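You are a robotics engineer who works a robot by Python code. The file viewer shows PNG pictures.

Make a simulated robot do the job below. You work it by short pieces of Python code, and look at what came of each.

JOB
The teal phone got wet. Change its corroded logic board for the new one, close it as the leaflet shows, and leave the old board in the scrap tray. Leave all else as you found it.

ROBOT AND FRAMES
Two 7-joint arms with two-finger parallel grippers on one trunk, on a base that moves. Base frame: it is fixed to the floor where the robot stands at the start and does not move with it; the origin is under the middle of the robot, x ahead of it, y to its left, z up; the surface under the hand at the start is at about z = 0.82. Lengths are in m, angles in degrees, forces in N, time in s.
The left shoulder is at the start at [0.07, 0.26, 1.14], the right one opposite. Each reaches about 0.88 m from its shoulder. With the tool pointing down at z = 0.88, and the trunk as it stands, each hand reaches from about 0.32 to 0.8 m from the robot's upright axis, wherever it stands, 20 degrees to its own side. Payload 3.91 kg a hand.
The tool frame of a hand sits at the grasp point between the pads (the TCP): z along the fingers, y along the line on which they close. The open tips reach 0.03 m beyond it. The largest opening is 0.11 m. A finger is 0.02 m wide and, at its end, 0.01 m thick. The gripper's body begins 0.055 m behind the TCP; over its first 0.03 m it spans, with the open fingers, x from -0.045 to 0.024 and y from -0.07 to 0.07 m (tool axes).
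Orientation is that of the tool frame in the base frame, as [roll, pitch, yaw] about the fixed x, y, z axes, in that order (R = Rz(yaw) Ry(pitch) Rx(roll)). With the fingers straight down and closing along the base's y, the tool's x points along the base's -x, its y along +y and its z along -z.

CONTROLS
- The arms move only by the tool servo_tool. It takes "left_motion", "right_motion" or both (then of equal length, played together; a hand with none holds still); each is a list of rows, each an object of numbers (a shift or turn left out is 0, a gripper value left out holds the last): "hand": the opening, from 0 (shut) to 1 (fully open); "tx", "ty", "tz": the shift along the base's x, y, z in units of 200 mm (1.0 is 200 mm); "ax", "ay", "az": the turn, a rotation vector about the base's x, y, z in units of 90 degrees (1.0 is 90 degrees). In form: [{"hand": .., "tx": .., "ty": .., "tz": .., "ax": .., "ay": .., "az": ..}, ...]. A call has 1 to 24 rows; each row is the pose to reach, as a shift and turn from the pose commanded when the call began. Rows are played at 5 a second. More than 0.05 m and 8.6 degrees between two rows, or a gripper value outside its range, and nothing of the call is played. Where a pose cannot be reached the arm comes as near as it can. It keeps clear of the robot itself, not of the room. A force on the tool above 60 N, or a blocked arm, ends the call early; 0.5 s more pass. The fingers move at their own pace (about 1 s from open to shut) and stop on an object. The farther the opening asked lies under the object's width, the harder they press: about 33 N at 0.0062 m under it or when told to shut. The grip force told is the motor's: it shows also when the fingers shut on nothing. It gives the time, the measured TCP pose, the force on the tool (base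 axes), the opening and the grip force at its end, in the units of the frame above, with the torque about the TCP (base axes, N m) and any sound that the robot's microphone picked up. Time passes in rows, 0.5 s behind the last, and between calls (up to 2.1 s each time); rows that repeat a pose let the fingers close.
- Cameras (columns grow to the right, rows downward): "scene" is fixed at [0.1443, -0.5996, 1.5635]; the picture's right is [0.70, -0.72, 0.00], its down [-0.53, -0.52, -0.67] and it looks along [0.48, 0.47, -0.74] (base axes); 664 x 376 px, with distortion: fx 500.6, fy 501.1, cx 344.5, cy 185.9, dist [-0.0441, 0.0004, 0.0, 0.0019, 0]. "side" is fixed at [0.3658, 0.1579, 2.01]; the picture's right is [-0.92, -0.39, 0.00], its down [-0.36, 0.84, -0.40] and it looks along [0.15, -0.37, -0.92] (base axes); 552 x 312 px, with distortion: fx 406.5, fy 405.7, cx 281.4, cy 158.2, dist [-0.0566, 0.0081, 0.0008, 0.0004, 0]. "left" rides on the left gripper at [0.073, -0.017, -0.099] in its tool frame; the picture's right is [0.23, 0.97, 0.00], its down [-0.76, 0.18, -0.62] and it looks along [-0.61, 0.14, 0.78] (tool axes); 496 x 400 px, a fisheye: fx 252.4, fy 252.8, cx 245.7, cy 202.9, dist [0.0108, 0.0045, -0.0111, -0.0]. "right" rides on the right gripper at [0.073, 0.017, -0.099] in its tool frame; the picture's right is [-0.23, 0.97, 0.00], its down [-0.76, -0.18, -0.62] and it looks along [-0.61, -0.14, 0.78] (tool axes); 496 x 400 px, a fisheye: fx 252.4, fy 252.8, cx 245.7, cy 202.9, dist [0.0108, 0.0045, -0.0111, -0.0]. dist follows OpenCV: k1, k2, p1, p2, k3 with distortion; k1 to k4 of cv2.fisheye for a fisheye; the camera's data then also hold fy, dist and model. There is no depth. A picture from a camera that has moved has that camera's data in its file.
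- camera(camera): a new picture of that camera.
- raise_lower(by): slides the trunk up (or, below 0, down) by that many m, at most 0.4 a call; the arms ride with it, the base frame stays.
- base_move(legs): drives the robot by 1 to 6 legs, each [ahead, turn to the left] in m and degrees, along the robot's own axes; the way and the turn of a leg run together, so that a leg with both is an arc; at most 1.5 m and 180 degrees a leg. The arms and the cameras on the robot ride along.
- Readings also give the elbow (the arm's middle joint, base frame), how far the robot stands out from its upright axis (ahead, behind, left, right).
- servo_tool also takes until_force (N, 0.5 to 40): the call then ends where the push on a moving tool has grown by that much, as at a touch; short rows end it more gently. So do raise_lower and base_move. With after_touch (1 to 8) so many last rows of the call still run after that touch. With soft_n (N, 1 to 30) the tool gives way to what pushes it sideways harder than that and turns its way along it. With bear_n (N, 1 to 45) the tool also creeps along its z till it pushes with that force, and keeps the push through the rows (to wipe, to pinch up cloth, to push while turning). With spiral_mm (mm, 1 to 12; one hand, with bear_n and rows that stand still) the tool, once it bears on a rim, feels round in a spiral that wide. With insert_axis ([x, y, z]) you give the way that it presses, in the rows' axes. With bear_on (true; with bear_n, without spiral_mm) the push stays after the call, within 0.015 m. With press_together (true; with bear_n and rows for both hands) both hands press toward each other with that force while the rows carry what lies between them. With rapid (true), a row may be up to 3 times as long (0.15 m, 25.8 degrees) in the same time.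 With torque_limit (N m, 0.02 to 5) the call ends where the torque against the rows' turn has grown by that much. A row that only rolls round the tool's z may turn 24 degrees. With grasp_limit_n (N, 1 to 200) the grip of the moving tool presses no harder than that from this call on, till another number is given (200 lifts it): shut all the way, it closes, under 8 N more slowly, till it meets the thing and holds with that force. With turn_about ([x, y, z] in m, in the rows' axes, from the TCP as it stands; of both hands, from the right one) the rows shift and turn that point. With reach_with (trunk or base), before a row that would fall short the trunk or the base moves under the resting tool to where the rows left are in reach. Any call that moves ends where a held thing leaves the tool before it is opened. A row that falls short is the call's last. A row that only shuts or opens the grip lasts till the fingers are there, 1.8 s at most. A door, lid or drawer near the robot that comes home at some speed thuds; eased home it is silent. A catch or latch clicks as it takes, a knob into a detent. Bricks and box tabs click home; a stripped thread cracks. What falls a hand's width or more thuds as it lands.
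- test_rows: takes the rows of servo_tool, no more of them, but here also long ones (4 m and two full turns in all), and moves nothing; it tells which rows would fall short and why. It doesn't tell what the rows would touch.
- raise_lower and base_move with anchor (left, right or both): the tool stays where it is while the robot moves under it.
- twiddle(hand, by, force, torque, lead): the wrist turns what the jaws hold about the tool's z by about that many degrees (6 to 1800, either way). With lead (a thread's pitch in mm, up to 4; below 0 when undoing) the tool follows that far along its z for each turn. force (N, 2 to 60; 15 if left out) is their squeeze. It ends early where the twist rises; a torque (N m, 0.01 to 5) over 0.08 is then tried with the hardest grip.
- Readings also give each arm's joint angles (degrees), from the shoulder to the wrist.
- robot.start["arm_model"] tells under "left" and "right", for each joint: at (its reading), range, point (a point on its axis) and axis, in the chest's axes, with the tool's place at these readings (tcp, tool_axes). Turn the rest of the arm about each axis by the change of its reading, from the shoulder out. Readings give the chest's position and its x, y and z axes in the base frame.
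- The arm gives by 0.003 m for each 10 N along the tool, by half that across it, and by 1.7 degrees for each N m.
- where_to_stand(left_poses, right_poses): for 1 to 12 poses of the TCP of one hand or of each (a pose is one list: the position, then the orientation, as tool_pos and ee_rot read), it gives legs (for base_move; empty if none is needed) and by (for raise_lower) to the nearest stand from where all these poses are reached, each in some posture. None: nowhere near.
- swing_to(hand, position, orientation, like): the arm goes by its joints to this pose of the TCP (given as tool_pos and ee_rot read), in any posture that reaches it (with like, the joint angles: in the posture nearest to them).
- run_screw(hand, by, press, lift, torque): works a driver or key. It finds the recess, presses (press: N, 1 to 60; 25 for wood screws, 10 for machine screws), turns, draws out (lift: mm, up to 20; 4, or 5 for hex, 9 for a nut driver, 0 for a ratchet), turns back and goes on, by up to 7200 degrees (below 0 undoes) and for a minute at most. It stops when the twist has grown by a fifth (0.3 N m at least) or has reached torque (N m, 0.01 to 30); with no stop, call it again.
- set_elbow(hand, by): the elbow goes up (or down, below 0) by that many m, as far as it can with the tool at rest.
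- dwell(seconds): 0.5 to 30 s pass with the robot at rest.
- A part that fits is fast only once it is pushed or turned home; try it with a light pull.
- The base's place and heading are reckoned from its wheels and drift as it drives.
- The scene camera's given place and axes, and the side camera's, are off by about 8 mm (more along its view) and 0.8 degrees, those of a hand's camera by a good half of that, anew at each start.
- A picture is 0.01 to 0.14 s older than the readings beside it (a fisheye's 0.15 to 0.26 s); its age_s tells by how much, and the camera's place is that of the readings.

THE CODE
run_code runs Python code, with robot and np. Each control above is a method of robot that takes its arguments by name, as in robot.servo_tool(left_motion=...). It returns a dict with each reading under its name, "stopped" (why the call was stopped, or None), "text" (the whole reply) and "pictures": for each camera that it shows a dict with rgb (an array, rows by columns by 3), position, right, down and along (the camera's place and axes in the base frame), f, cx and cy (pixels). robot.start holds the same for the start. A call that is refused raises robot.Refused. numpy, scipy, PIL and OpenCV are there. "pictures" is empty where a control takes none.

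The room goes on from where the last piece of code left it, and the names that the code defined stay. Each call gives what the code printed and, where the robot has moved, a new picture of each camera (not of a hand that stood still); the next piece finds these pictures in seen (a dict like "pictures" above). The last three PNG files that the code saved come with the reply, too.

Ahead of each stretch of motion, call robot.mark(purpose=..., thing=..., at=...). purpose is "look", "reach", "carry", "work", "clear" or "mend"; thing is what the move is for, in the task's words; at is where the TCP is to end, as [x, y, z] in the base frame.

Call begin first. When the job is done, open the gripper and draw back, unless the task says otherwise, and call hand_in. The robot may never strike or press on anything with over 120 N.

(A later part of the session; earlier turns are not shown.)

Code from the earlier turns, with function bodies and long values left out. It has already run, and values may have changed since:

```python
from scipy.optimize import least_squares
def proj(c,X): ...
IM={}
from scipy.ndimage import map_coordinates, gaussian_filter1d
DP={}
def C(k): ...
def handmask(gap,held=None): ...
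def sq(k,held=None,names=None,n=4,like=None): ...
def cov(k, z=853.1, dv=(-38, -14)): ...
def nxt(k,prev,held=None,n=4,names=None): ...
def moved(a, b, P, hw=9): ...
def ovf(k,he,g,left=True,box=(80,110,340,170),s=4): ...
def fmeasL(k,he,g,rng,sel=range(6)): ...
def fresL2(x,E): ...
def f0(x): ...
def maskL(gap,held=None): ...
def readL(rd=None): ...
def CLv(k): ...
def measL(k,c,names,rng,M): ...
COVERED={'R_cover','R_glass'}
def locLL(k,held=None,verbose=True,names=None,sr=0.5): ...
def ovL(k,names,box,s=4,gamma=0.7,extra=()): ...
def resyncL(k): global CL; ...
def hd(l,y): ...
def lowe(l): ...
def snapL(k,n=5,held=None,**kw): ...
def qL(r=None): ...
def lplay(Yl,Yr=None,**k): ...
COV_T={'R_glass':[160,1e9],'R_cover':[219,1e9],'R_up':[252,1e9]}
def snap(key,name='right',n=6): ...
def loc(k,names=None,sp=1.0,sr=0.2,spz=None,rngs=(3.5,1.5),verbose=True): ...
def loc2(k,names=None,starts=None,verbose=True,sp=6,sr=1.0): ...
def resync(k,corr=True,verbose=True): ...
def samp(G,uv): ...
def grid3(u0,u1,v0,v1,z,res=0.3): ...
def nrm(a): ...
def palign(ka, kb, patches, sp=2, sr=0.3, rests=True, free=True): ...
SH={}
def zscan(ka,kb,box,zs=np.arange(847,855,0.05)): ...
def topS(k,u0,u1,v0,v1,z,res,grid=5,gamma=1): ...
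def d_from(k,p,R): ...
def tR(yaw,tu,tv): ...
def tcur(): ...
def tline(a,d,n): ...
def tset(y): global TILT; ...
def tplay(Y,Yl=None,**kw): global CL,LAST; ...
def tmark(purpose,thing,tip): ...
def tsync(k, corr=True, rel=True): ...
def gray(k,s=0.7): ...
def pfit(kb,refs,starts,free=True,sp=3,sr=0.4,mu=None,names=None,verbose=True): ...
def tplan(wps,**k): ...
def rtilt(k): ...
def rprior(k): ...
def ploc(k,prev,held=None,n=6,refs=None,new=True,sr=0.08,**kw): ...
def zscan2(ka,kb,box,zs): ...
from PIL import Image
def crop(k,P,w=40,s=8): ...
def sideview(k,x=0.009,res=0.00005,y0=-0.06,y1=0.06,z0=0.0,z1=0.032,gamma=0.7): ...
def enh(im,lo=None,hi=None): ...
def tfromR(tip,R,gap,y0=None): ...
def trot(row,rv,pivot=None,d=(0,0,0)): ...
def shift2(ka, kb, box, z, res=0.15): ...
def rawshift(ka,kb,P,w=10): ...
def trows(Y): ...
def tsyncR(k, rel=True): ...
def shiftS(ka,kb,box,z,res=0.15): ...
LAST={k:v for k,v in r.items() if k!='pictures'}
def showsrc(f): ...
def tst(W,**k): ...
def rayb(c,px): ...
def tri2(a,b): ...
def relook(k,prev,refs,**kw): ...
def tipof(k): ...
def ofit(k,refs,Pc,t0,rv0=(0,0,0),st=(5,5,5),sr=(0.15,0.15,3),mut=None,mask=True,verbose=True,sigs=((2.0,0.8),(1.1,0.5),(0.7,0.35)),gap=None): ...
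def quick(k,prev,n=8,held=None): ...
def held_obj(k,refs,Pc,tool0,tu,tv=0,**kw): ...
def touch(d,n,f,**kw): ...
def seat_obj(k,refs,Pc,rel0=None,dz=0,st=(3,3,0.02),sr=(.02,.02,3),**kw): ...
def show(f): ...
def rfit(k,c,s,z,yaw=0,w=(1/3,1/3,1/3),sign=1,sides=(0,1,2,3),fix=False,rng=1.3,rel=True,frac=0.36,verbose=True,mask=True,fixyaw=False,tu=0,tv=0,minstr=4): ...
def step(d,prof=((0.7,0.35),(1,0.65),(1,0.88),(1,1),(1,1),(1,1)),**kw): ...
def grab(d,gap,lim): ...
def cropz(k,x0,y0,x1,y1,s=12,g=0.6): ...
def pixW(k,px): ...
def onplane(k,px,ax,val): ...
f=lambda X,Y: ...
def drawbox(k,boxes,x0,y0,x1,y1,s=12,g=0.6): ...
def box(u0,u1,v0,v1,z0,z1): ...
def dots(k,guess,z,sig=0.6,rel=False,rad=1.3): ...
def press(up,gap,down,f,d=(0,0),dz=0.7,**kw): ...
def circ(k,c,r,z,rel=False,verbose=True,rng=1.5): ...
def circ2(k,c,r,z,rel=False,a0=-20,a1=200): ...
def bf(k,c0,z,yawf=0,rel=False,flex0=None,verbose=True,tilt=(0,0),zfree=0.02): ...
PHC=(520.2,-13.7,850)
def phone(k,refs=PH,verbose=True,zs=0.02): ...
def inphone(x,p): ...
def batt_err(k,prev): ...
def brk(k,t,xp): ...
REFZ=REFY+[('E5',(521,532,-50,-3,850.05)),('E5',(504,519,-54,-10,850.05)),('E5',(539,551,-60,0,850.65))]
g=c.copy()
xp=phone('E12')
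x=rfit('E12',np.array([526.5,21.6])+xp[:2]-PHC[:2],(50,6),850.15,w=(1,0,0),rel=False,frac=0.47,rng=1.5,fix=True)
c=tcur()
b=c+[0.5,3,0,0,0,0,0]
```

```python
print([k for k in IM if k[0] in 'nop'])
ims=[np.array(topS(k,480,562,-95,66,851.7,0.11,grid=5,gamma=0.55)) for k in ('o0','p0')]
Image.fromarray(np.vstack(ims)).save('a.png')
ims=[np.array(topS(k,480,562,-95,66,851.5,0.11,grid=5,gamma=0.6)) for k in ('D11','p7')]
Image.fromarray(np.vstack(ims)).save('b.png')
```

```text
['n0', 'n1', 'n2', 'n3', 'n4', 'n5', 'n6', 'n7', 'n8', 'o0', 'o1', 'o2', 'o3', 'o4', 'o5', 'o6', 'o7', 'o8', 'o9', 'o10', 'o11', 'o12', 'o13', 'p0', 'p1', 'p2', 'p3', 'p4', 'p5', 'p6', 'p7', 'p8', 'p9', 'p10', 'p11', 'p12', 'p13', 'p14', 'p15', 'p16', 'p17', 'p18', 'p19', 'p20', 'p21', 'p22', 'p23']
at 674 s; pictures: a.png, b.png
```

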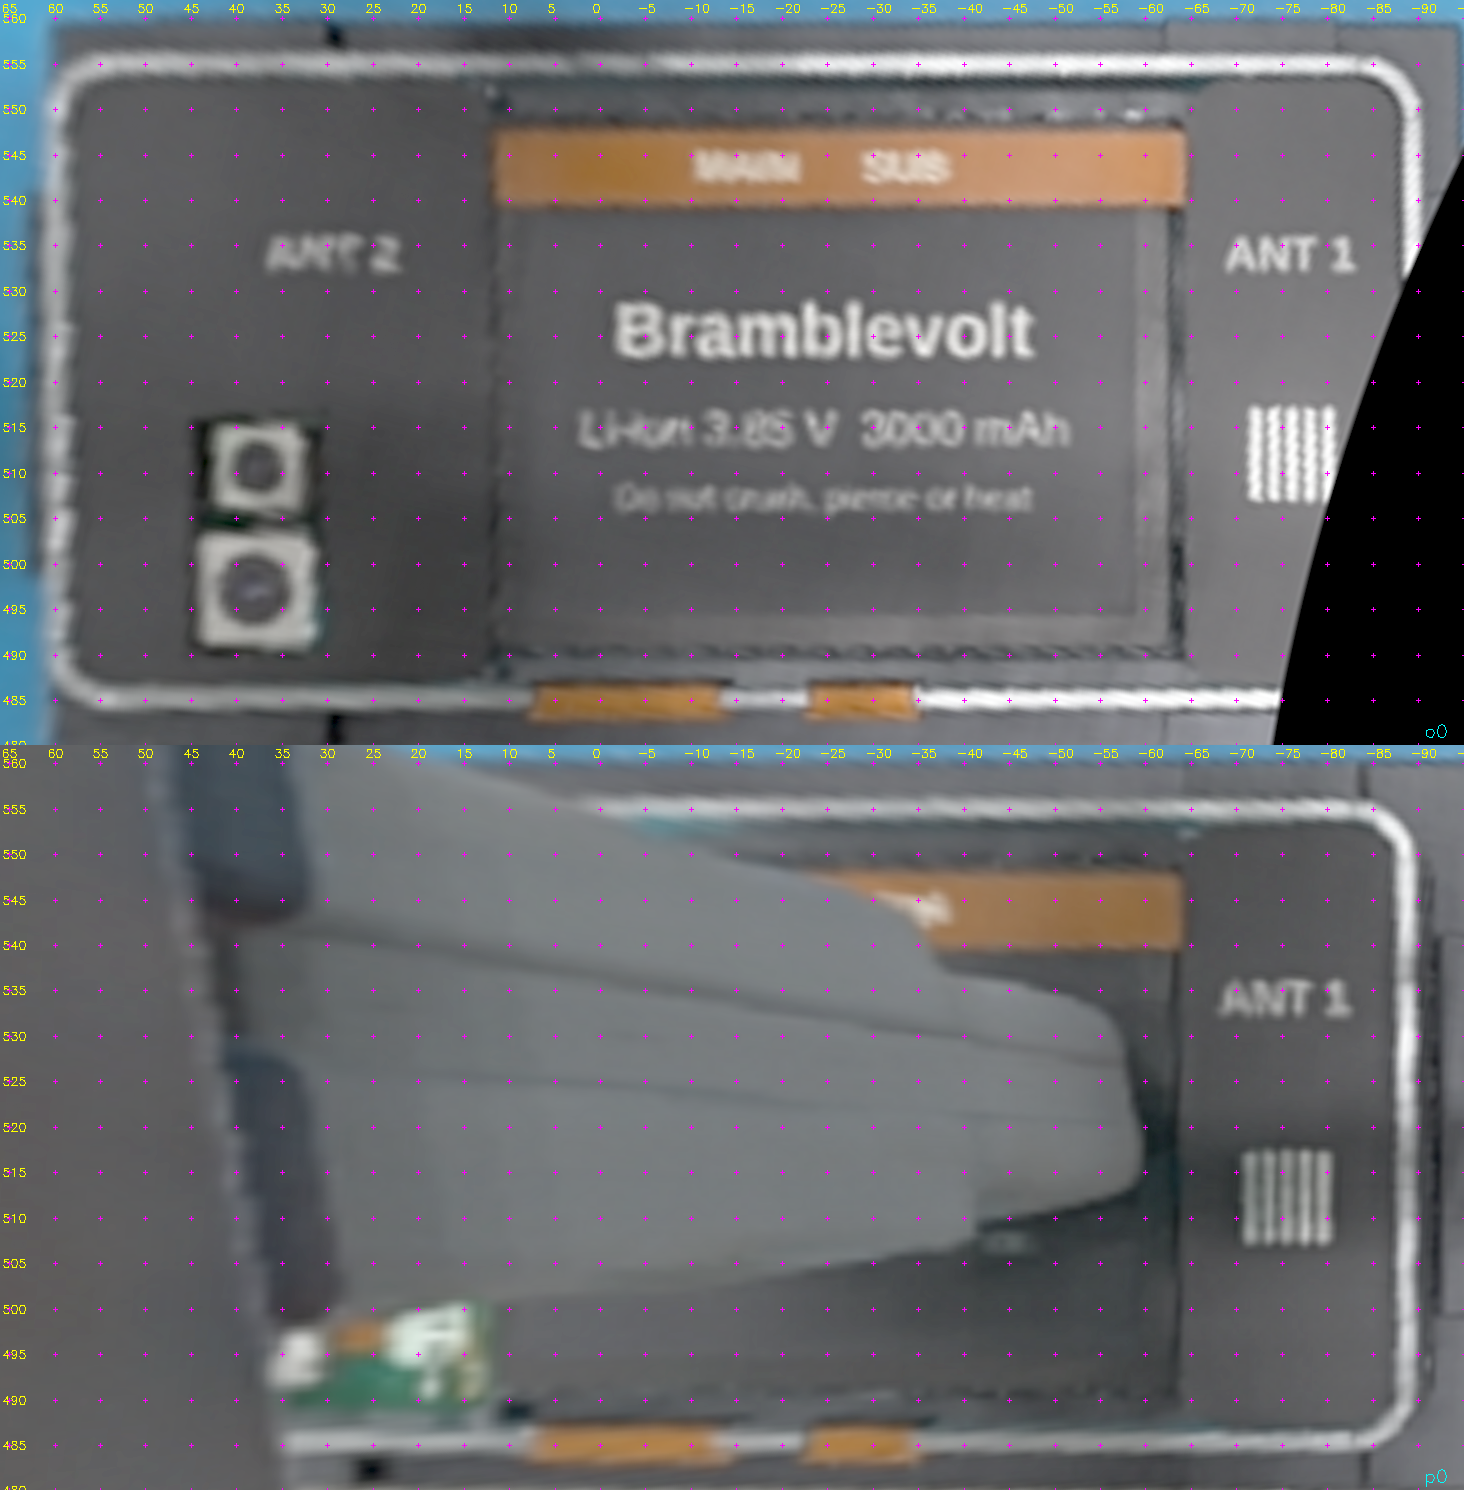

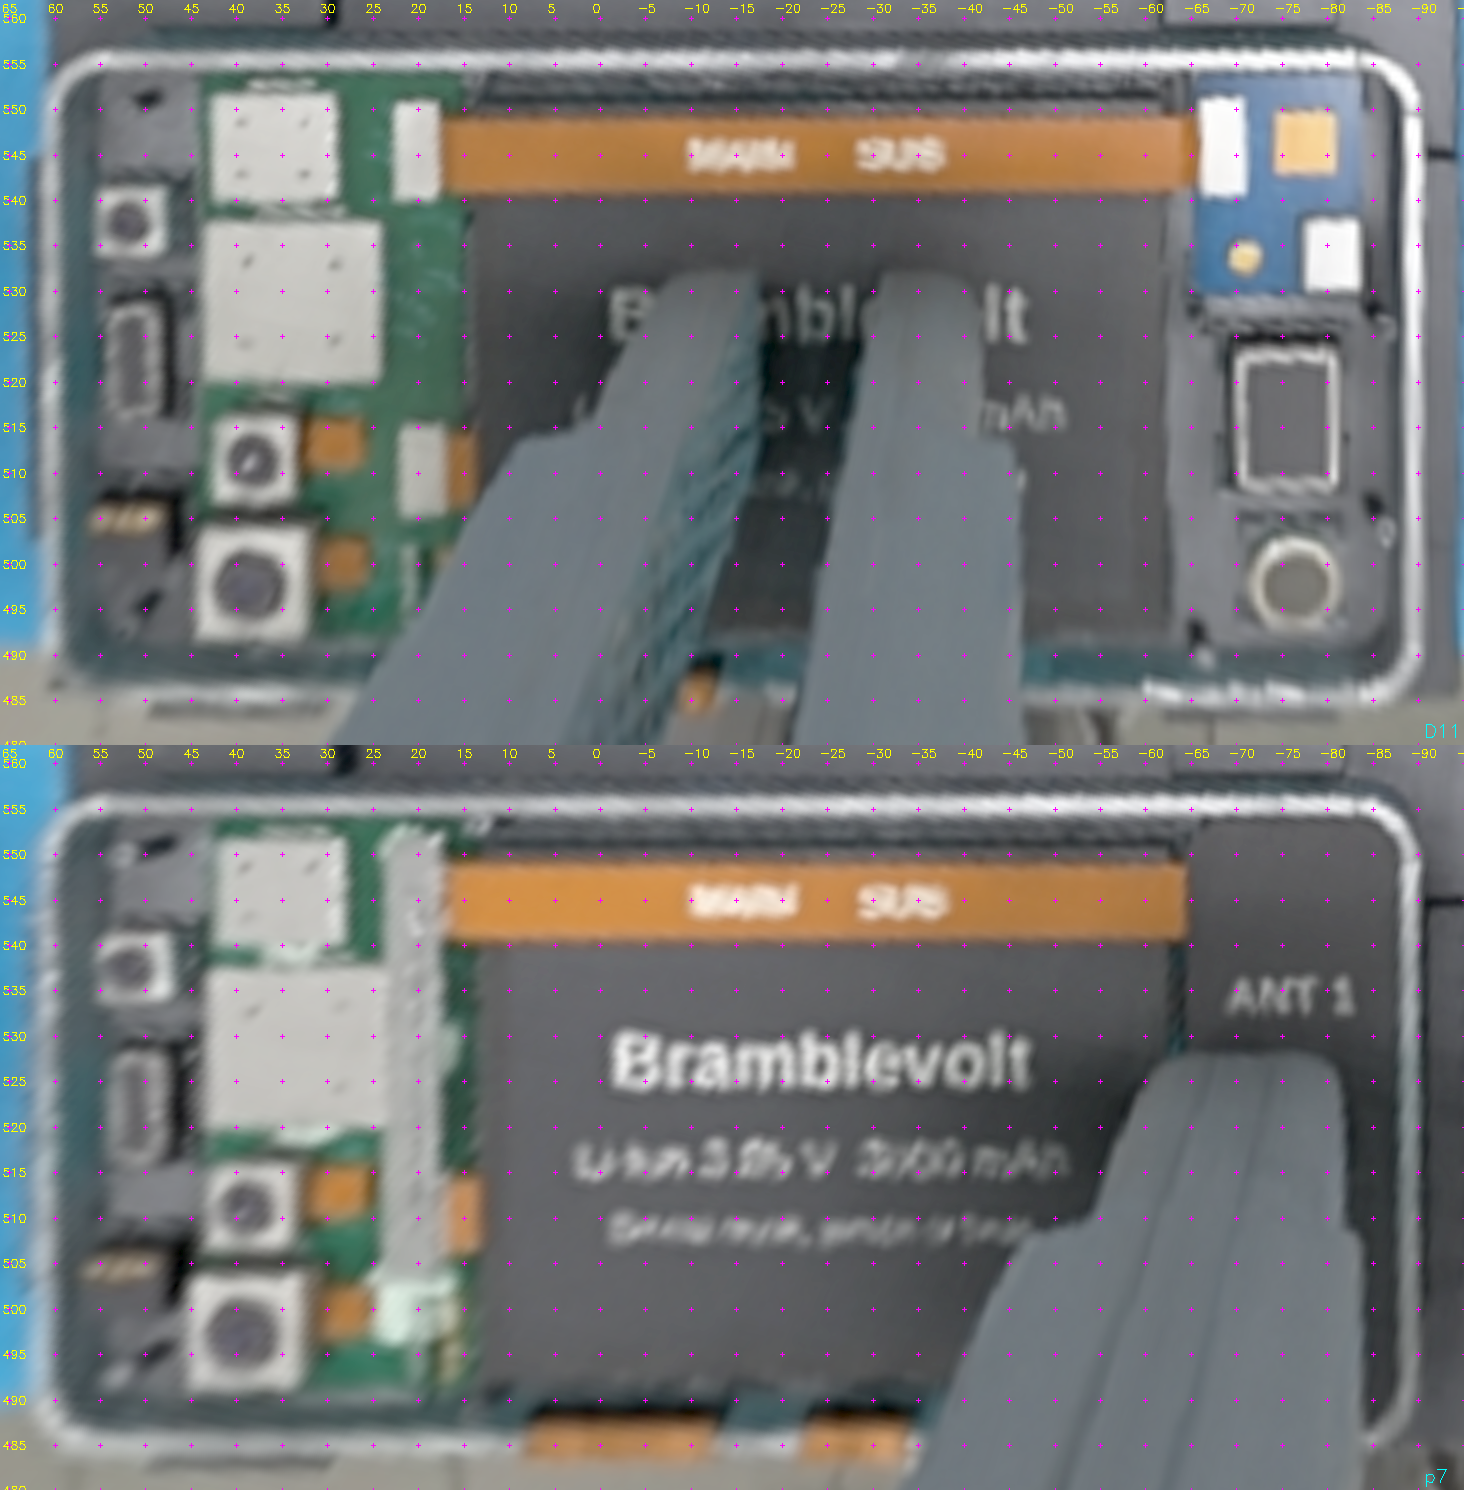

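```python
def rim(k,z=851.9,xp=None,verbose=True):
    "centre lines of the bright rim (W frame): u-, u+, v-, v+ and yaw"
    cam=C(k); G=IM[k]['rgb'].astype(float).mean(2); M=handmask(IM[k]['read']['right_finger_gap'],IM[k].get('held')); sh=SH.get(k,np.zeros(2)); obs=[]
    for j,(ax,val,lo,hi) in enumerate([(0,555.3,-80,50),(1,60,494,547),(0,485.3,-80,50),(1,-89,494,547)]):
        for q in np.arange(lo,hi,2.0):
            if j==2 and -37<q<10: continue
            d=np.arange(-2.5,2.5,0.05); P=np.zeros((len(d),3)); P[:,ax]=val+d+sh[ax]; P[:,1-ax]=q+sh[1-ax]; P[:,2]=z; prof=0; bad=False
            for dq in (-0.6,0,0.6):
                Q=P.copy(); Q[:,1-ax]+=dq; uv=proj(cam,Q/1000)
                if uv.min()<3 or uv[:,0].max()>492 or uv[:,1].max()>396 or M[uv[::20,1].round().astype(int),uv[::20,0].round().astype(int)].any() or np.hypot(uv[50,0]-246,uv[50,1]-203)>275: bad=True;break
                prof=prof+map_coordinates(G,[uv[:,1],uv[:,0]],order=3,prefilter=False)/3
            if bad: continue
            i=prof.argmax(); base=max(prof[:12].mean(),prof[-12:].mean())
            if i<15 or i>84 or prof[i]-base<15: continue
            w=np.clip(prof-(prof[i]+base)/2,0,None); p=P[50,:2].copy(); p[ax]=val+sh[ax]+(d*w).sum()/w.sum(); obs.append((j,p))
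    N=[(1,0),(0,1),(-1,0),(0,-1)]; x0=np.r_[520.3+sh[0],-14.5+sh[1],0,70,149]
    def f(y):
        a=np.radians(y[2]); R2=np.array([[np.cos(a),-np.sin(a)],[np.sin(a),np.cos(a)]])
        return np.r_[[((R2.T@(p-y[:2]))@N[j]-y[3+j%2]/2)/0.1 for j,p in obs],(y-x0)/[5,5,5,1,1]]
    s=least_squares(f,x0,loss='soft_l1'); x=s.x
    if verbose: print('  ',k,'rim c',x[:2].round(2),'yaw %.2f'%x[2],'size',x[3:].round(2),'n',[sum(1 for j,_ in obs if j==i) for i in range(4)],'mad %.2f'%(np.median(abs(s.fun[:-5]))*.1),'' if xp is None else ('in phone frame %s yaw %.2f'%(inphone(xp,np.r_[x[:2],850])[:2].round(2),x[2]-xp[5])))
    return x
for k in ['y11','y1','B8_','C7','D11','D12','E12','E5']:
    xp=phone(k,verbose=False); rim(k,xp=xp); rim(k,852.4,xp=xp)
rim('o0',851.9); rim('p0',851.9)
for k in ['D0','D4','z0','B0_','D2']:
    rfit(k,(713.5,34.5),(66.8,47),842.0,w=(0,0,1),sign=-1,rel=False,rng=2.5); rfit(k,(712.2,-23.3),(66.8,23.5),842.0,w=(0,0,1),sign=-1,rel=False,rng=2.5)
```

```text
y11 rim c [520.76 -14.25] yaw -0.02 size [ 70.11 149.51] n [65, 7, 33, 27] mad 0.05 in phone frame [520.56 -14.75] yaw -0.02
   y11 rim c [521.04 -14.14] yaw -0.02 size [ 69.83 148.93] n [65, 7, 32, 27] mad 0.05 in phone frame [520.84 -14.64] yaw -0.02
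   y1 rim c [520.84 -13.66] yaw -0.03 size [ 69.76 149.48] n [65, 27, 22, 27] mad 0.04 in phone frame [520.7  -14.54] yaw -0.03
   y1 rim c [521.07 -13.66] yaw -0.03 size [ 69.55 149.03] n [64, 27, 22, 27] mad 0.04 in phone frame [520.93 -14.54] yaw -0.03
   B8_ rim c [520.88 -13.27] yaw 0.04 size [ 69.95 149.61] n [65, 17, 24, 27] mad 0.03 in phone frame [520.59 -14.76] yaw 0.01
   B8_ rim c [521.09 -13.14] yaw 0.04 size [ 69.66 149.02] n [65, 17, 23, 27] mad 0.03 in phone frame [520.8  -14.62] yaw 0.00
   C7 rim c [520.66 -13.69] yaw 0.03 size [ 70.02 149.59] n [65, 10, 22, 27] mad 0.03 in phone frame [520.58 -14.77] yaw 0.00
   C7 rim c [520.93 -13.55] yaw 0.03 size [ 69.74 149.01] n [65, 10, 21, 27] mad 0.04 in phone frame [520.84 -14.63] yaw 0.00
   D11 rim c [520.42 -11.78] yaw 0.02 size [ 69.86 149.52] n [65, 26, 7, 27] mad 0.03 in phone frame [520.67 -14.54] yaw -0.03
   D11 rim c [520.71 -11.89] yaw 0.02 size [ 69.58 148.92] n [65, 26, 7, 27] mad 0.03 in phone frame [520.97 -14.65] yaw -0.03
   D12 rim c [520.43 -13.68] yaw -0.04 size [ 69.88 149.56] n [50, 19, 6, 27] mad 0.03 in phone frame [520.7  -14.38] yaw -0.01
   D12 rim c [520.8 -13.8] yaw -0.04 size [ 69.6  148.95] n [50, 20, 6, 27] mad 0.04 in phone frame [521.06 -14.5 ] yaw -0.01
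   E12 rim c [520.51 -13.85] yaw 0.05 size [ 70.   149.58] n [65, 12, 22, 27] mad 0.04 in phone frame [520.6  -14.62] yaw -0.03
   E12 rim c [520.81 -13.79] yaw 0.06 size [ 69.72 148.99] n [65, 12, 22, 27] mad 0.04 in phone frame [520.91 -14.55] yaw -0.03
   E5 rim c [520.4  -13.82] yaw 0.01 size [ 69.97 149.61] n [58, 14, 22, 27] mad 0.04 in phone frame [520.58 -14.58] yaw -0.03
   E5 rim c [520.71 -13.77] yaw 0.01 size [ 69.7  149.03] n [58, 14, 22, 27] mad 0.04 in phone frame [520.9  -14.53] yaw -0.03
   o0 rim c [520.08 -14.75] yaw -0.04 size [ 69.76 149.03] n [65, 27, 37, 2] mad 0.04 
   p0 rim c [520.26 -14.22] yaw -0.03 size [ 69.6  148.99] n [22, 0, 22, 27] mad 0.04 
   D0 c [714.38  36.83] yaw 0.19 size [66.87 47.59] edges u 680.94..747.81 v 13.03..60.62 n [8, 9, 0, 44] mad 0.10
   D0 c [712.75 -22.45] yaw 0.01 size [66.84 26.67] edges u 679.33..746.17 v -35.79..-9.12 n [15, 58, 0, 76] mad 0.09
   D4 c [713.75  36.59] yaw 0.34 size [66.82 47.41] edges u 680.34..747.16 v 12.88..60.29 n [56, 3, 0, 67] mad 0.08
   D4 c [712.19 -22.73] yaw -0.25 size [67.15 25.95] edges u 678.61..745.76 v -35.70..-9.75 n [30, 76, 29, 80] mad 0.10
   z0 c [713.   34.3] yaw 0.04 size [66.84 50.  ] edges u 679.58..746.42 v 9.30..59.30 n [0, 62, 59, 24] mad 0.04
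   z0 c [711.78 -23.76] yaw -0.58 size [66.83 23.92] edges u 678.37..745.20 v -35.72..-11.81 n [0, 15, 28, 8] mad 0.04
   B0_ c [713.23  34.16] yaw 0.30 size [66.82 50.9 ] edges u 679.82..746.65 v 8.71..59.61 n [0, 74, 60, 66] mad 0.05
   B0_ c [711.94 -24.26] yaw -0.22 size [66.82 24.82] edges u 678.53..745.35 v -36.67..-11.85 n [0, 53, 29, 34] mad 0.05
   D2 c [714.52  36.58] yaw -0.04 size [66.88 46.85] edges u 681.08..747.96 v 13.16..60.00 n [12, 0, 0, 41] mad 0.10
   D2 c [712.8  -23.89] yaw 0.02 size [66.85 23.55] edges u 679.38..746.23 v -35.67..-12.12 n [14, 0, 0, 80] mad 0.10
at 674 s; pictures: none, as the robot has not moved
```

```python
tmark('reach','the upper black cover (ANT 2)',[713.3,34.5,840])
W=[[528.5,25,859,179.8,4,0,0],[580,26,872,179.9,28,0,0],[680,30,868,180.1,58,0,0],[708,32.5,855,180.2,60,0,0],[713,33.8,848,180.2,60,0,0]]
Y=tplan(W,vmax=28,hold=2); print(len(Y))
r=tplay(Y)
snap('F0',n=10); mu=np.r_[0,0,0,rprior('F0')]
LREF=[('D4',(722,732,18,36,842.1),1),('D4',(696,712,-33,-17,842.1),1),('D4',(720,731,-34,-15,842.1),1),('B0_',(680,715,-108,-86,842),1)]
t=pfit('F0',LREF,[mu+[-2,0,-1,0,0,0],mu],sr=0.08,mu=mu)
Image.fromarray(np.array(topS('F0',670,756,-45,70,842.0,0.08,grid=5,gamma=0.7))).save('a.png')
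```

```text
11
t676.6 cmd [713.   33.8 848.  180.2  60.    0.    0. ] read [713.9  34.  846.3] F [ 0.6  0.2 -0.6] T [-0.03  0.02 -0.01] gap 59.4 G 0.1 
   F0 tip [712.83  34.23 846.68] rel [712.83  34.23] tilt [-0.36 -0.86 -0.24] rms 0.73 (8052) edges 154/180
at 677 s; pictures: scene, right, side, a.png
```

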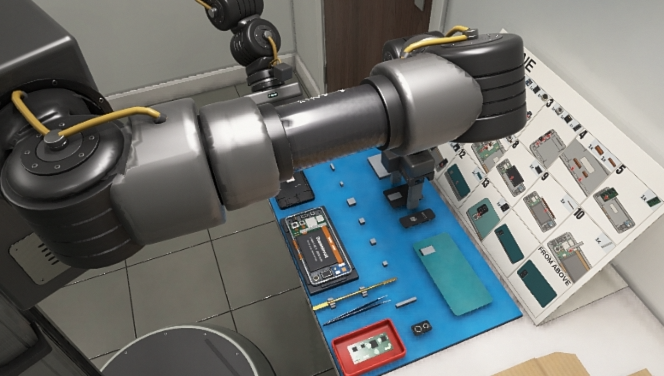

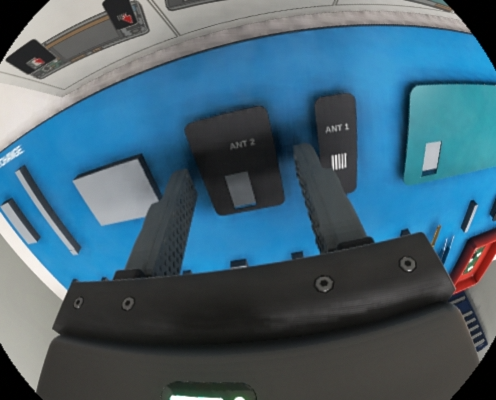

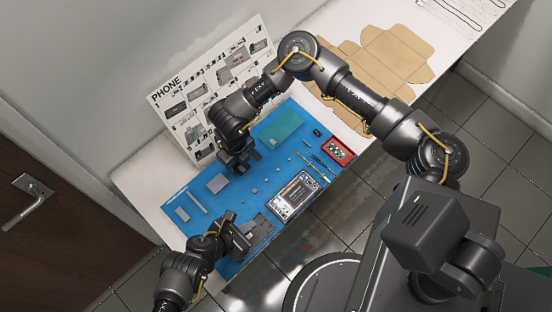

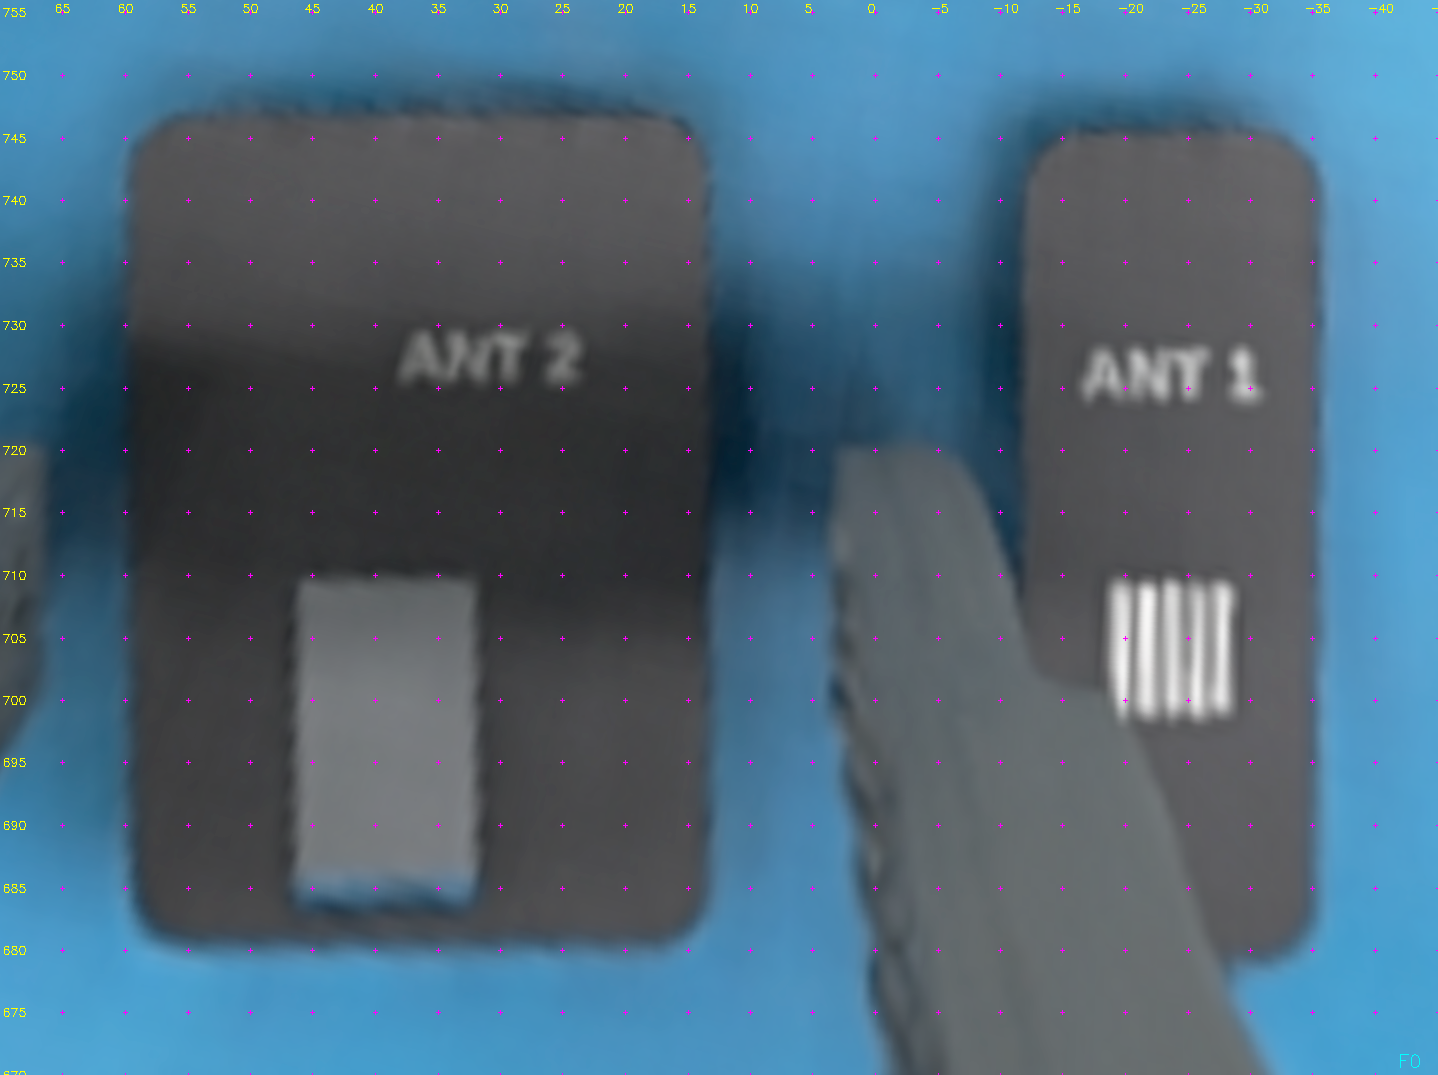

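```python
xu=rfit('F0',(713.4,36.4),(66.8,46.4),842.0,w=(1,0,-1),rel=False,rng=1.2)
xl=rfit('F0',(712.2,-23.7),(66.8,23.6),842.0,w=(1,0,-1),rel=False,rng=1.2)
xw=rfit('F0',(696.6,39),(26.6,14.4),842.0,w=(1/3,1/3,1/3),rel=False,rng=1.2,sides=(0,1,3),fix=True)
UC=(xu[0],xu[1],842.0); LC=(xl[0],xl[1],842.0)
UPT=[('F0',(722,733,20,41,842.0),1)]; LPT=[('F0',(721,731,-33,-15,842.0),1),('F0',(703,712,-31,-17,842.0),1)]
ro=rim('o0',851.9,verbose=False)
for z in (851.6,851.9):
    x=ofit('o0',UPT,UC,(520.1,35,z),st=(3,3,.02),sr=(.02,.02,.02),verbose=False,rv0=(0,0,ro[2]-xu[2])); print('upper',z,(x[:2]-ro[:2]+[520.82,-14.6]).round(2))
    x=ofit('o0',LPT,LC,(520.1,-76,z),st=(3,3,.02),sr=(.02,.02,.02),verbose=False,rv0=(0,0,ro[2]-xl[2])); print('lower',z,(x[:2]-ro[:2]+[520.82,-14.6]).round(2))
    rp=rim('p0',851.9,verbose=False); x=ofit('p0',LPT,LC,(520.1,-76,z),st=(3,3,.02),sr=(.02,.02,.02),verbose=False,rv0=(0,0,rp[2]-xl[2])); print('lower p0',z,(x[:2]-[rp[0],rp[1]-rp[4]/2]+[520.82,-14.6-74.55]).round(2))
print('by geometry: upper',-14.6+74.55-(69.75-xu[3])/2-xu[4]/2,'lower',-14.6-74.55+(69.75-xl[3])/2+xl[4]/2)
```

```text
F0 c [713.62  36.52] yaw 0.18 size [67.15 46.65] edges u 680.04..747.19 v 13.19..59.84 n [55, 80, 55, 80] mad 0.05
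   F0 c [712.36 -23.59] yaw -0.35 size [66.81 23.96] edges u 678.96..745.77 v -35.57..-11.61 n [28, 33, 0, 80] mad 0.05
   F0 c [696.36  39.12] yaw 0.05 size [26.6  14.39] edges u 683.06..709.66 v 31.92..46.31 n [17, 31, 0, 31] mad 0.09
upper 851.6 [520.96  35.59]
lower 851.6 [521.12 -75.72]
lower p0 851.6 [521.04 -75.75]
upper 851.9 [520.88  35.39]
lower 851.9 [521.05 -75.69]
lower p0 851.9 [521.   -75.86]
by geometry: upper 35.32722140807479 lower -75.70176488054052
at 677 s; pictures: none, as the robot has not moved
```

```python
r=step([0.7,2.25,-6.5,0.2,-7,0.3],prof=((0.6,0.3),(0.9,0.6),(1,0.85),(1,1),(1,1),(1,1)))
MREF=[('F0',(721,731,-33,-15,842.0),1),('F0',(680,715,-108,-86,842),1),('F0',(688,738,92,158,841),1)]
t=ploc('F1','F0',refs=MREF+UPT)
if 839.3<t[2]<840.45 and abs(t[1]-36.5)<1.3:
    g=tcur(); g[4]=44.5
    r=tplay(np.array([g]),grasp_limit_n=6)
    r=tplay(np.array([g]))
    t=ploc('F2','F1',refs=MREF)
    x=ofit('F2',UPT,UC,(713.6,t[1],842),st=(3,3,.02),sr=(.02,.02,.02))
    x=rfit('F2',(713.6,t[1]),(67.1,46.65),842.0,w=(1,0,-1),rel=False,rng=1.2,mask=False)
```

```text
t677.9 cmd [713.7  36.  841.5 180.4  53.    0.3   0. ] read [713.3  35.6 840.5] F [0.3 0.3 0.2] T [0.   0.02 0.03] gap 52.6 G 0.0 
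   F1 tip [712.52  36.15 841.05] rel [712.52  36.15] tilt [-0.02 -0.71  0.02] rms 0.08 (25389) edges 162/183
at 678 s; pictures: scene, right, side
```

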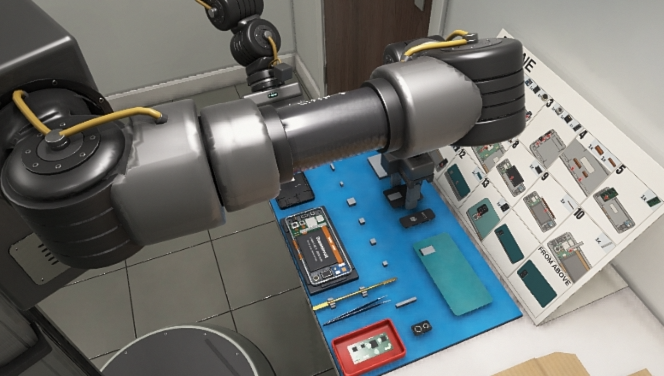

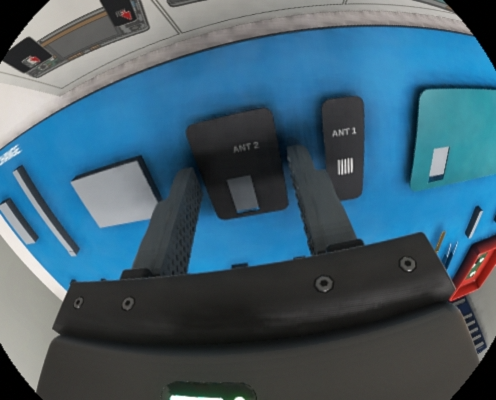

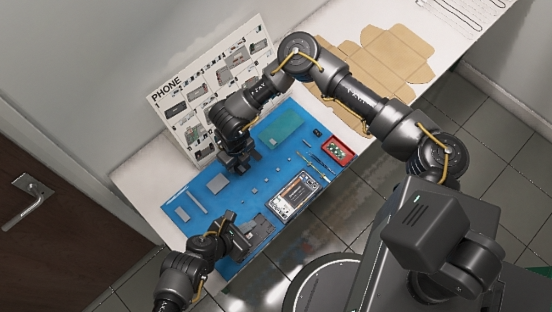

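```python
r=step([0.4,0.2,-0.95,-0.2],prof=((1,1),(1,1),(1,1)))
t=ploc('F1b','F1',refs=MREF+UPT)
if 839.2<t[2]<840.45 and abs(t[1]-36.5)<1.3:
    g=tcur(); g[4]=44.5
    r=tplay(np.array([g]),grasp_limit_n=6)
    r=robot.dwell(seconds=0.5); LAST.update({k:v for k,v in r.items() if k!='pictures'}); print(r['right_finger_gap'],r['right_gripper_force'])
    t=ploc('F2','F1b',refs=MREF)
    x=ofit('F2',UPT,UC,(713.6,t[1],842),st=(3,3,.02),sr=(.02,.02,.02))
    x=rfit('F2',(713.6,t[1]),(67.1,46.65),842.0,w=(1,0,-1),rel=False,rng=1.2,mask=False)
```

```text
t678.7 cmd [714.1  36.2 840.6 180.2  53.    0.3   0. ] read [713.6  35.4 840.3] F [ 0.2 -0.1  0.1] T [0.   0.02 0.02] gap 52.6 G 0.1 
   F1b tip [712.83  35.98 840.67] rel [712.83  35.98] tilt [-0.01 -0.73  0.22] rms 0.08 (25356) edges 164/184
at 679 s; pictures: scene, side
```

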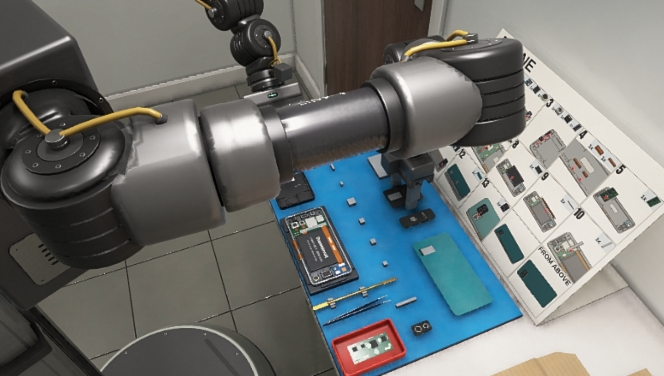

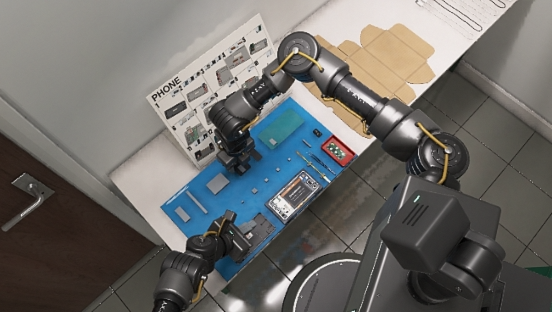

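```python
r=grab([0.1,0.2,-0.55],44.5,6)
r=robot.dwell(seconds=0.5); LAST.update({k:v for k,v in r.items() if k!='pictures'}); print(r['right_finger_gap'],r['right_gripper_force'])
t=ploc('F2','F1b',refs=MREF)
x=ofit('F2',UPT,UC,(713.6,t[1],842),st=(3,3,.02),sr=(.02,.02,.02))
x=rfit('F2',(713.6,t[1]),(67.1,46.65),842.0,w=(1,0,-1),rel=False,rng=1.2,mask=False)
```

```text
t680.8 cmd [714.2  36.4 840.  180.2  44.5   0.3   0. ] read [715.   37.  839.4] F [ 0.2 -0.1 -0.1] T [ 0.01 -0.02  0.02] gap 46.4 G 6.2 
0.0464 6.8
   F2 tip [713.05  36.43 839.73] rel [713.05  36.43] tilt [-0.2  -1.1  -0.29] rms 0.08 (24328) edges 164/185
   F2 obj [712.21  36.5  842.  ] rot [-0.  0. -0.] obj-tip [-0.85  0.06  2.27] tool [-0.8  -0.07 -2.29] rms 0.23 n 1952/1
   F2 c [712.58  36.36] yaw -0.45 size [67.15 46.45] edges u 679.00..746.15 v 13.14..59.58 n [55, 54, 33, 63] mad 0.17
at 681 s; pictures: scene, right, side
```

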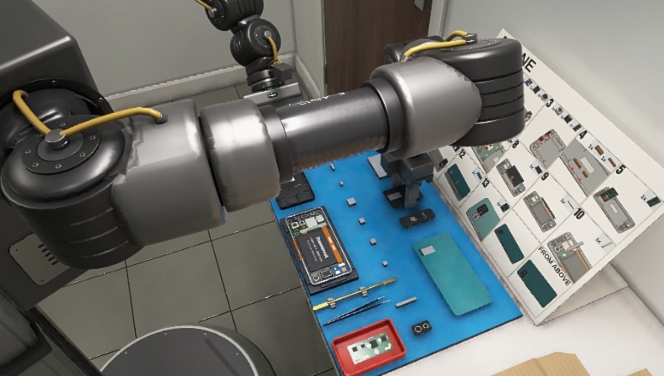

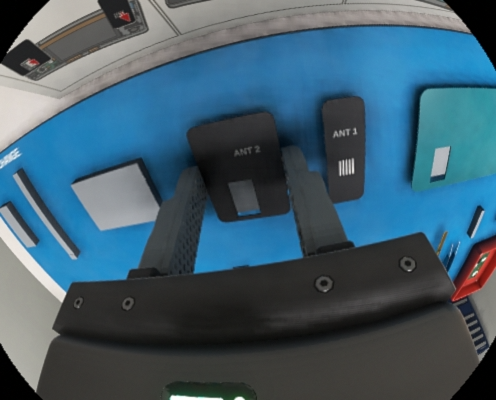

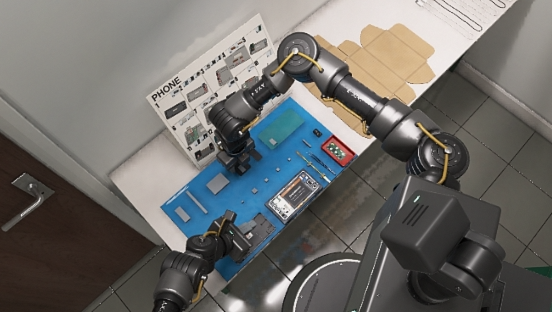

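```python
UPA=[('F0',(722,733,20,41,842.0),1),('F0',(738,750,9,24,842.0),1),('F0',(738,750,49,63,842.0),1),('F0',(677,690,9,24,842.0),1),('F0',(677,690,50,63,842.0),1),('F0',(700,713,28,50,842.0),1)]
for k in ['F1b','F2']:
    x=ofit(k,UPA,UC,(713,36.5,842),st=(3,3,3),sr=(3,3,3))
Image.fromarray(np.hstack([np.array(topS(k,672,756,2,70,842.0,0.08,grid=5,gamma=0.6)) for k in ('F1b','F2')])).save('a.png')
```

```text
F1b obj [713.88  36.46 842.44] rot [ 0.04 -0.36  0.08] obj-tip [1.04 0.48 1.78] tool [ 1.07 -0.48 -1.76] rms 0.13 n 10109/6
   F2 obj [713.38  36.23 843.79] rot [-3.27 -0.8  -0.1 ] obj-tip [ 0.32 -0.2   4.06] tool [ 0.4   0.2  -4.05] rms 0.19 n 9620/6
at 681 s; pictures: a.png
```

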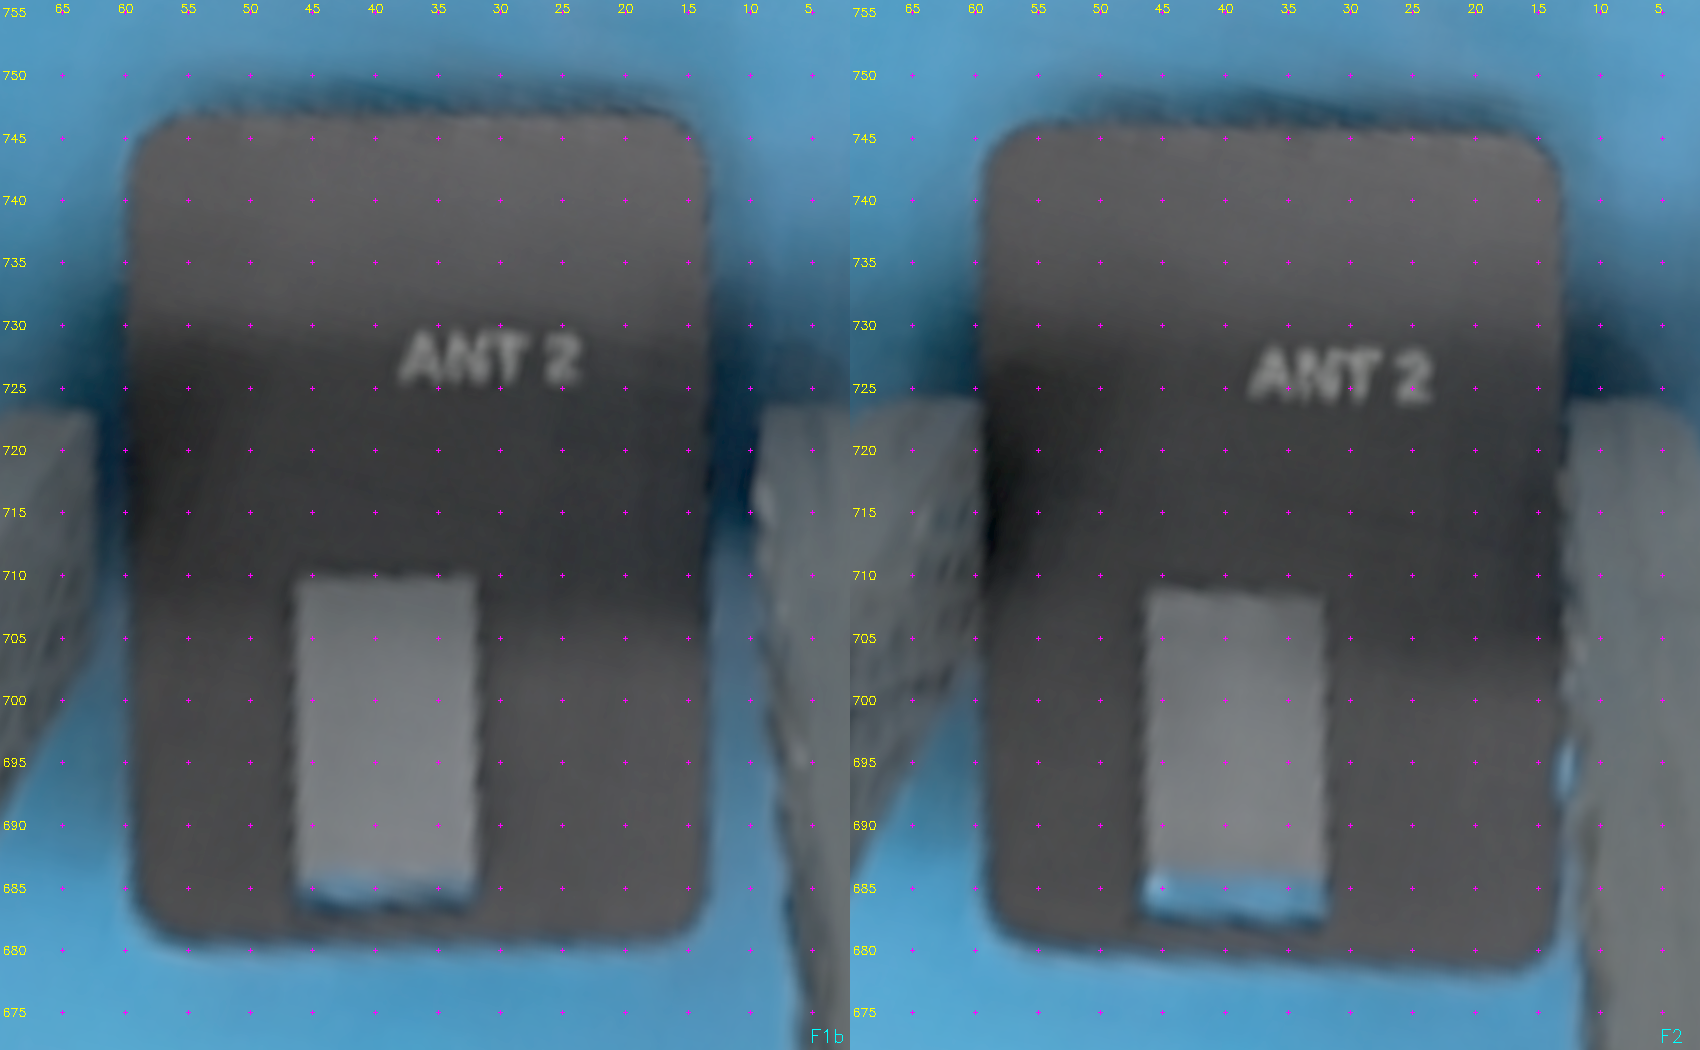

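```python
COV_T['R_up'][1]=681.6; COVERED.discard('R_up')
tmark('carry','the upper black cover to its seat over the new board',[520.8,35.5,851.7])
tip,Rh=tipof('F2'); UTOOL=Rh.T@np.array([0.07,-0.14,3.62]); print(UTOOL)
c=tcur()
Y0=np.array([c+[0,0,dz,0,0,0,0] for dz in (2,7)])
W=[[706,36,860,180.1,44.5,0.5,0],[630,34.5,871,180,44.5,1.4,0],[545,33,866,179.9,44.5,2.3,0],[525,33.2,858,179.8,44.5,2.4,-0.2]]
Y=np.vstack([Y0,tplan(W,vmax=26,hold=2,start=Y0[-1])]); print(len(Y))
r=tplay(Y)
REF1=[('E12',(521,532,-50,-3,850.05)),('E12',(504,519,-54,-10,850.05)),('E12',(539,551,-60,0,850.65)),('E12',(529,553,-84,-72.5,848.2)),('E12',(507,523,-82,-69,850.1)),('E12',(491,501,-82,-71,850.3)),('E12',(553,558,-80,5,852.3))]
HUP=(-0.036,0.036,-0.025,0.025)
t=ploc('F3','y8',held=HUP,refs=REF1)
Image.fromarray(IM['F3']['rgb']).resize((1488,1200),Image.LANCZOS).save('a.png')
```

```text
[ 0.1395661   0.1333878  -3.61823562]
13
t684.1 cmd [525.   33.2 858.  179.8  44.5   2.4  -0.2] read [524.5  31.9 857.4] F [-0.3  0.   0.2] T [0.04 0.01 0.01] gap 46.4 G 6.5 
   F3 tip [525.28  32.19 857.34] rel [525.25  31.28] tilt [-0.05 -0.42  0.12] rms 0.18 (17077) edges 64/73
at 684 s; pictures: scene, right, side, a.png
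```

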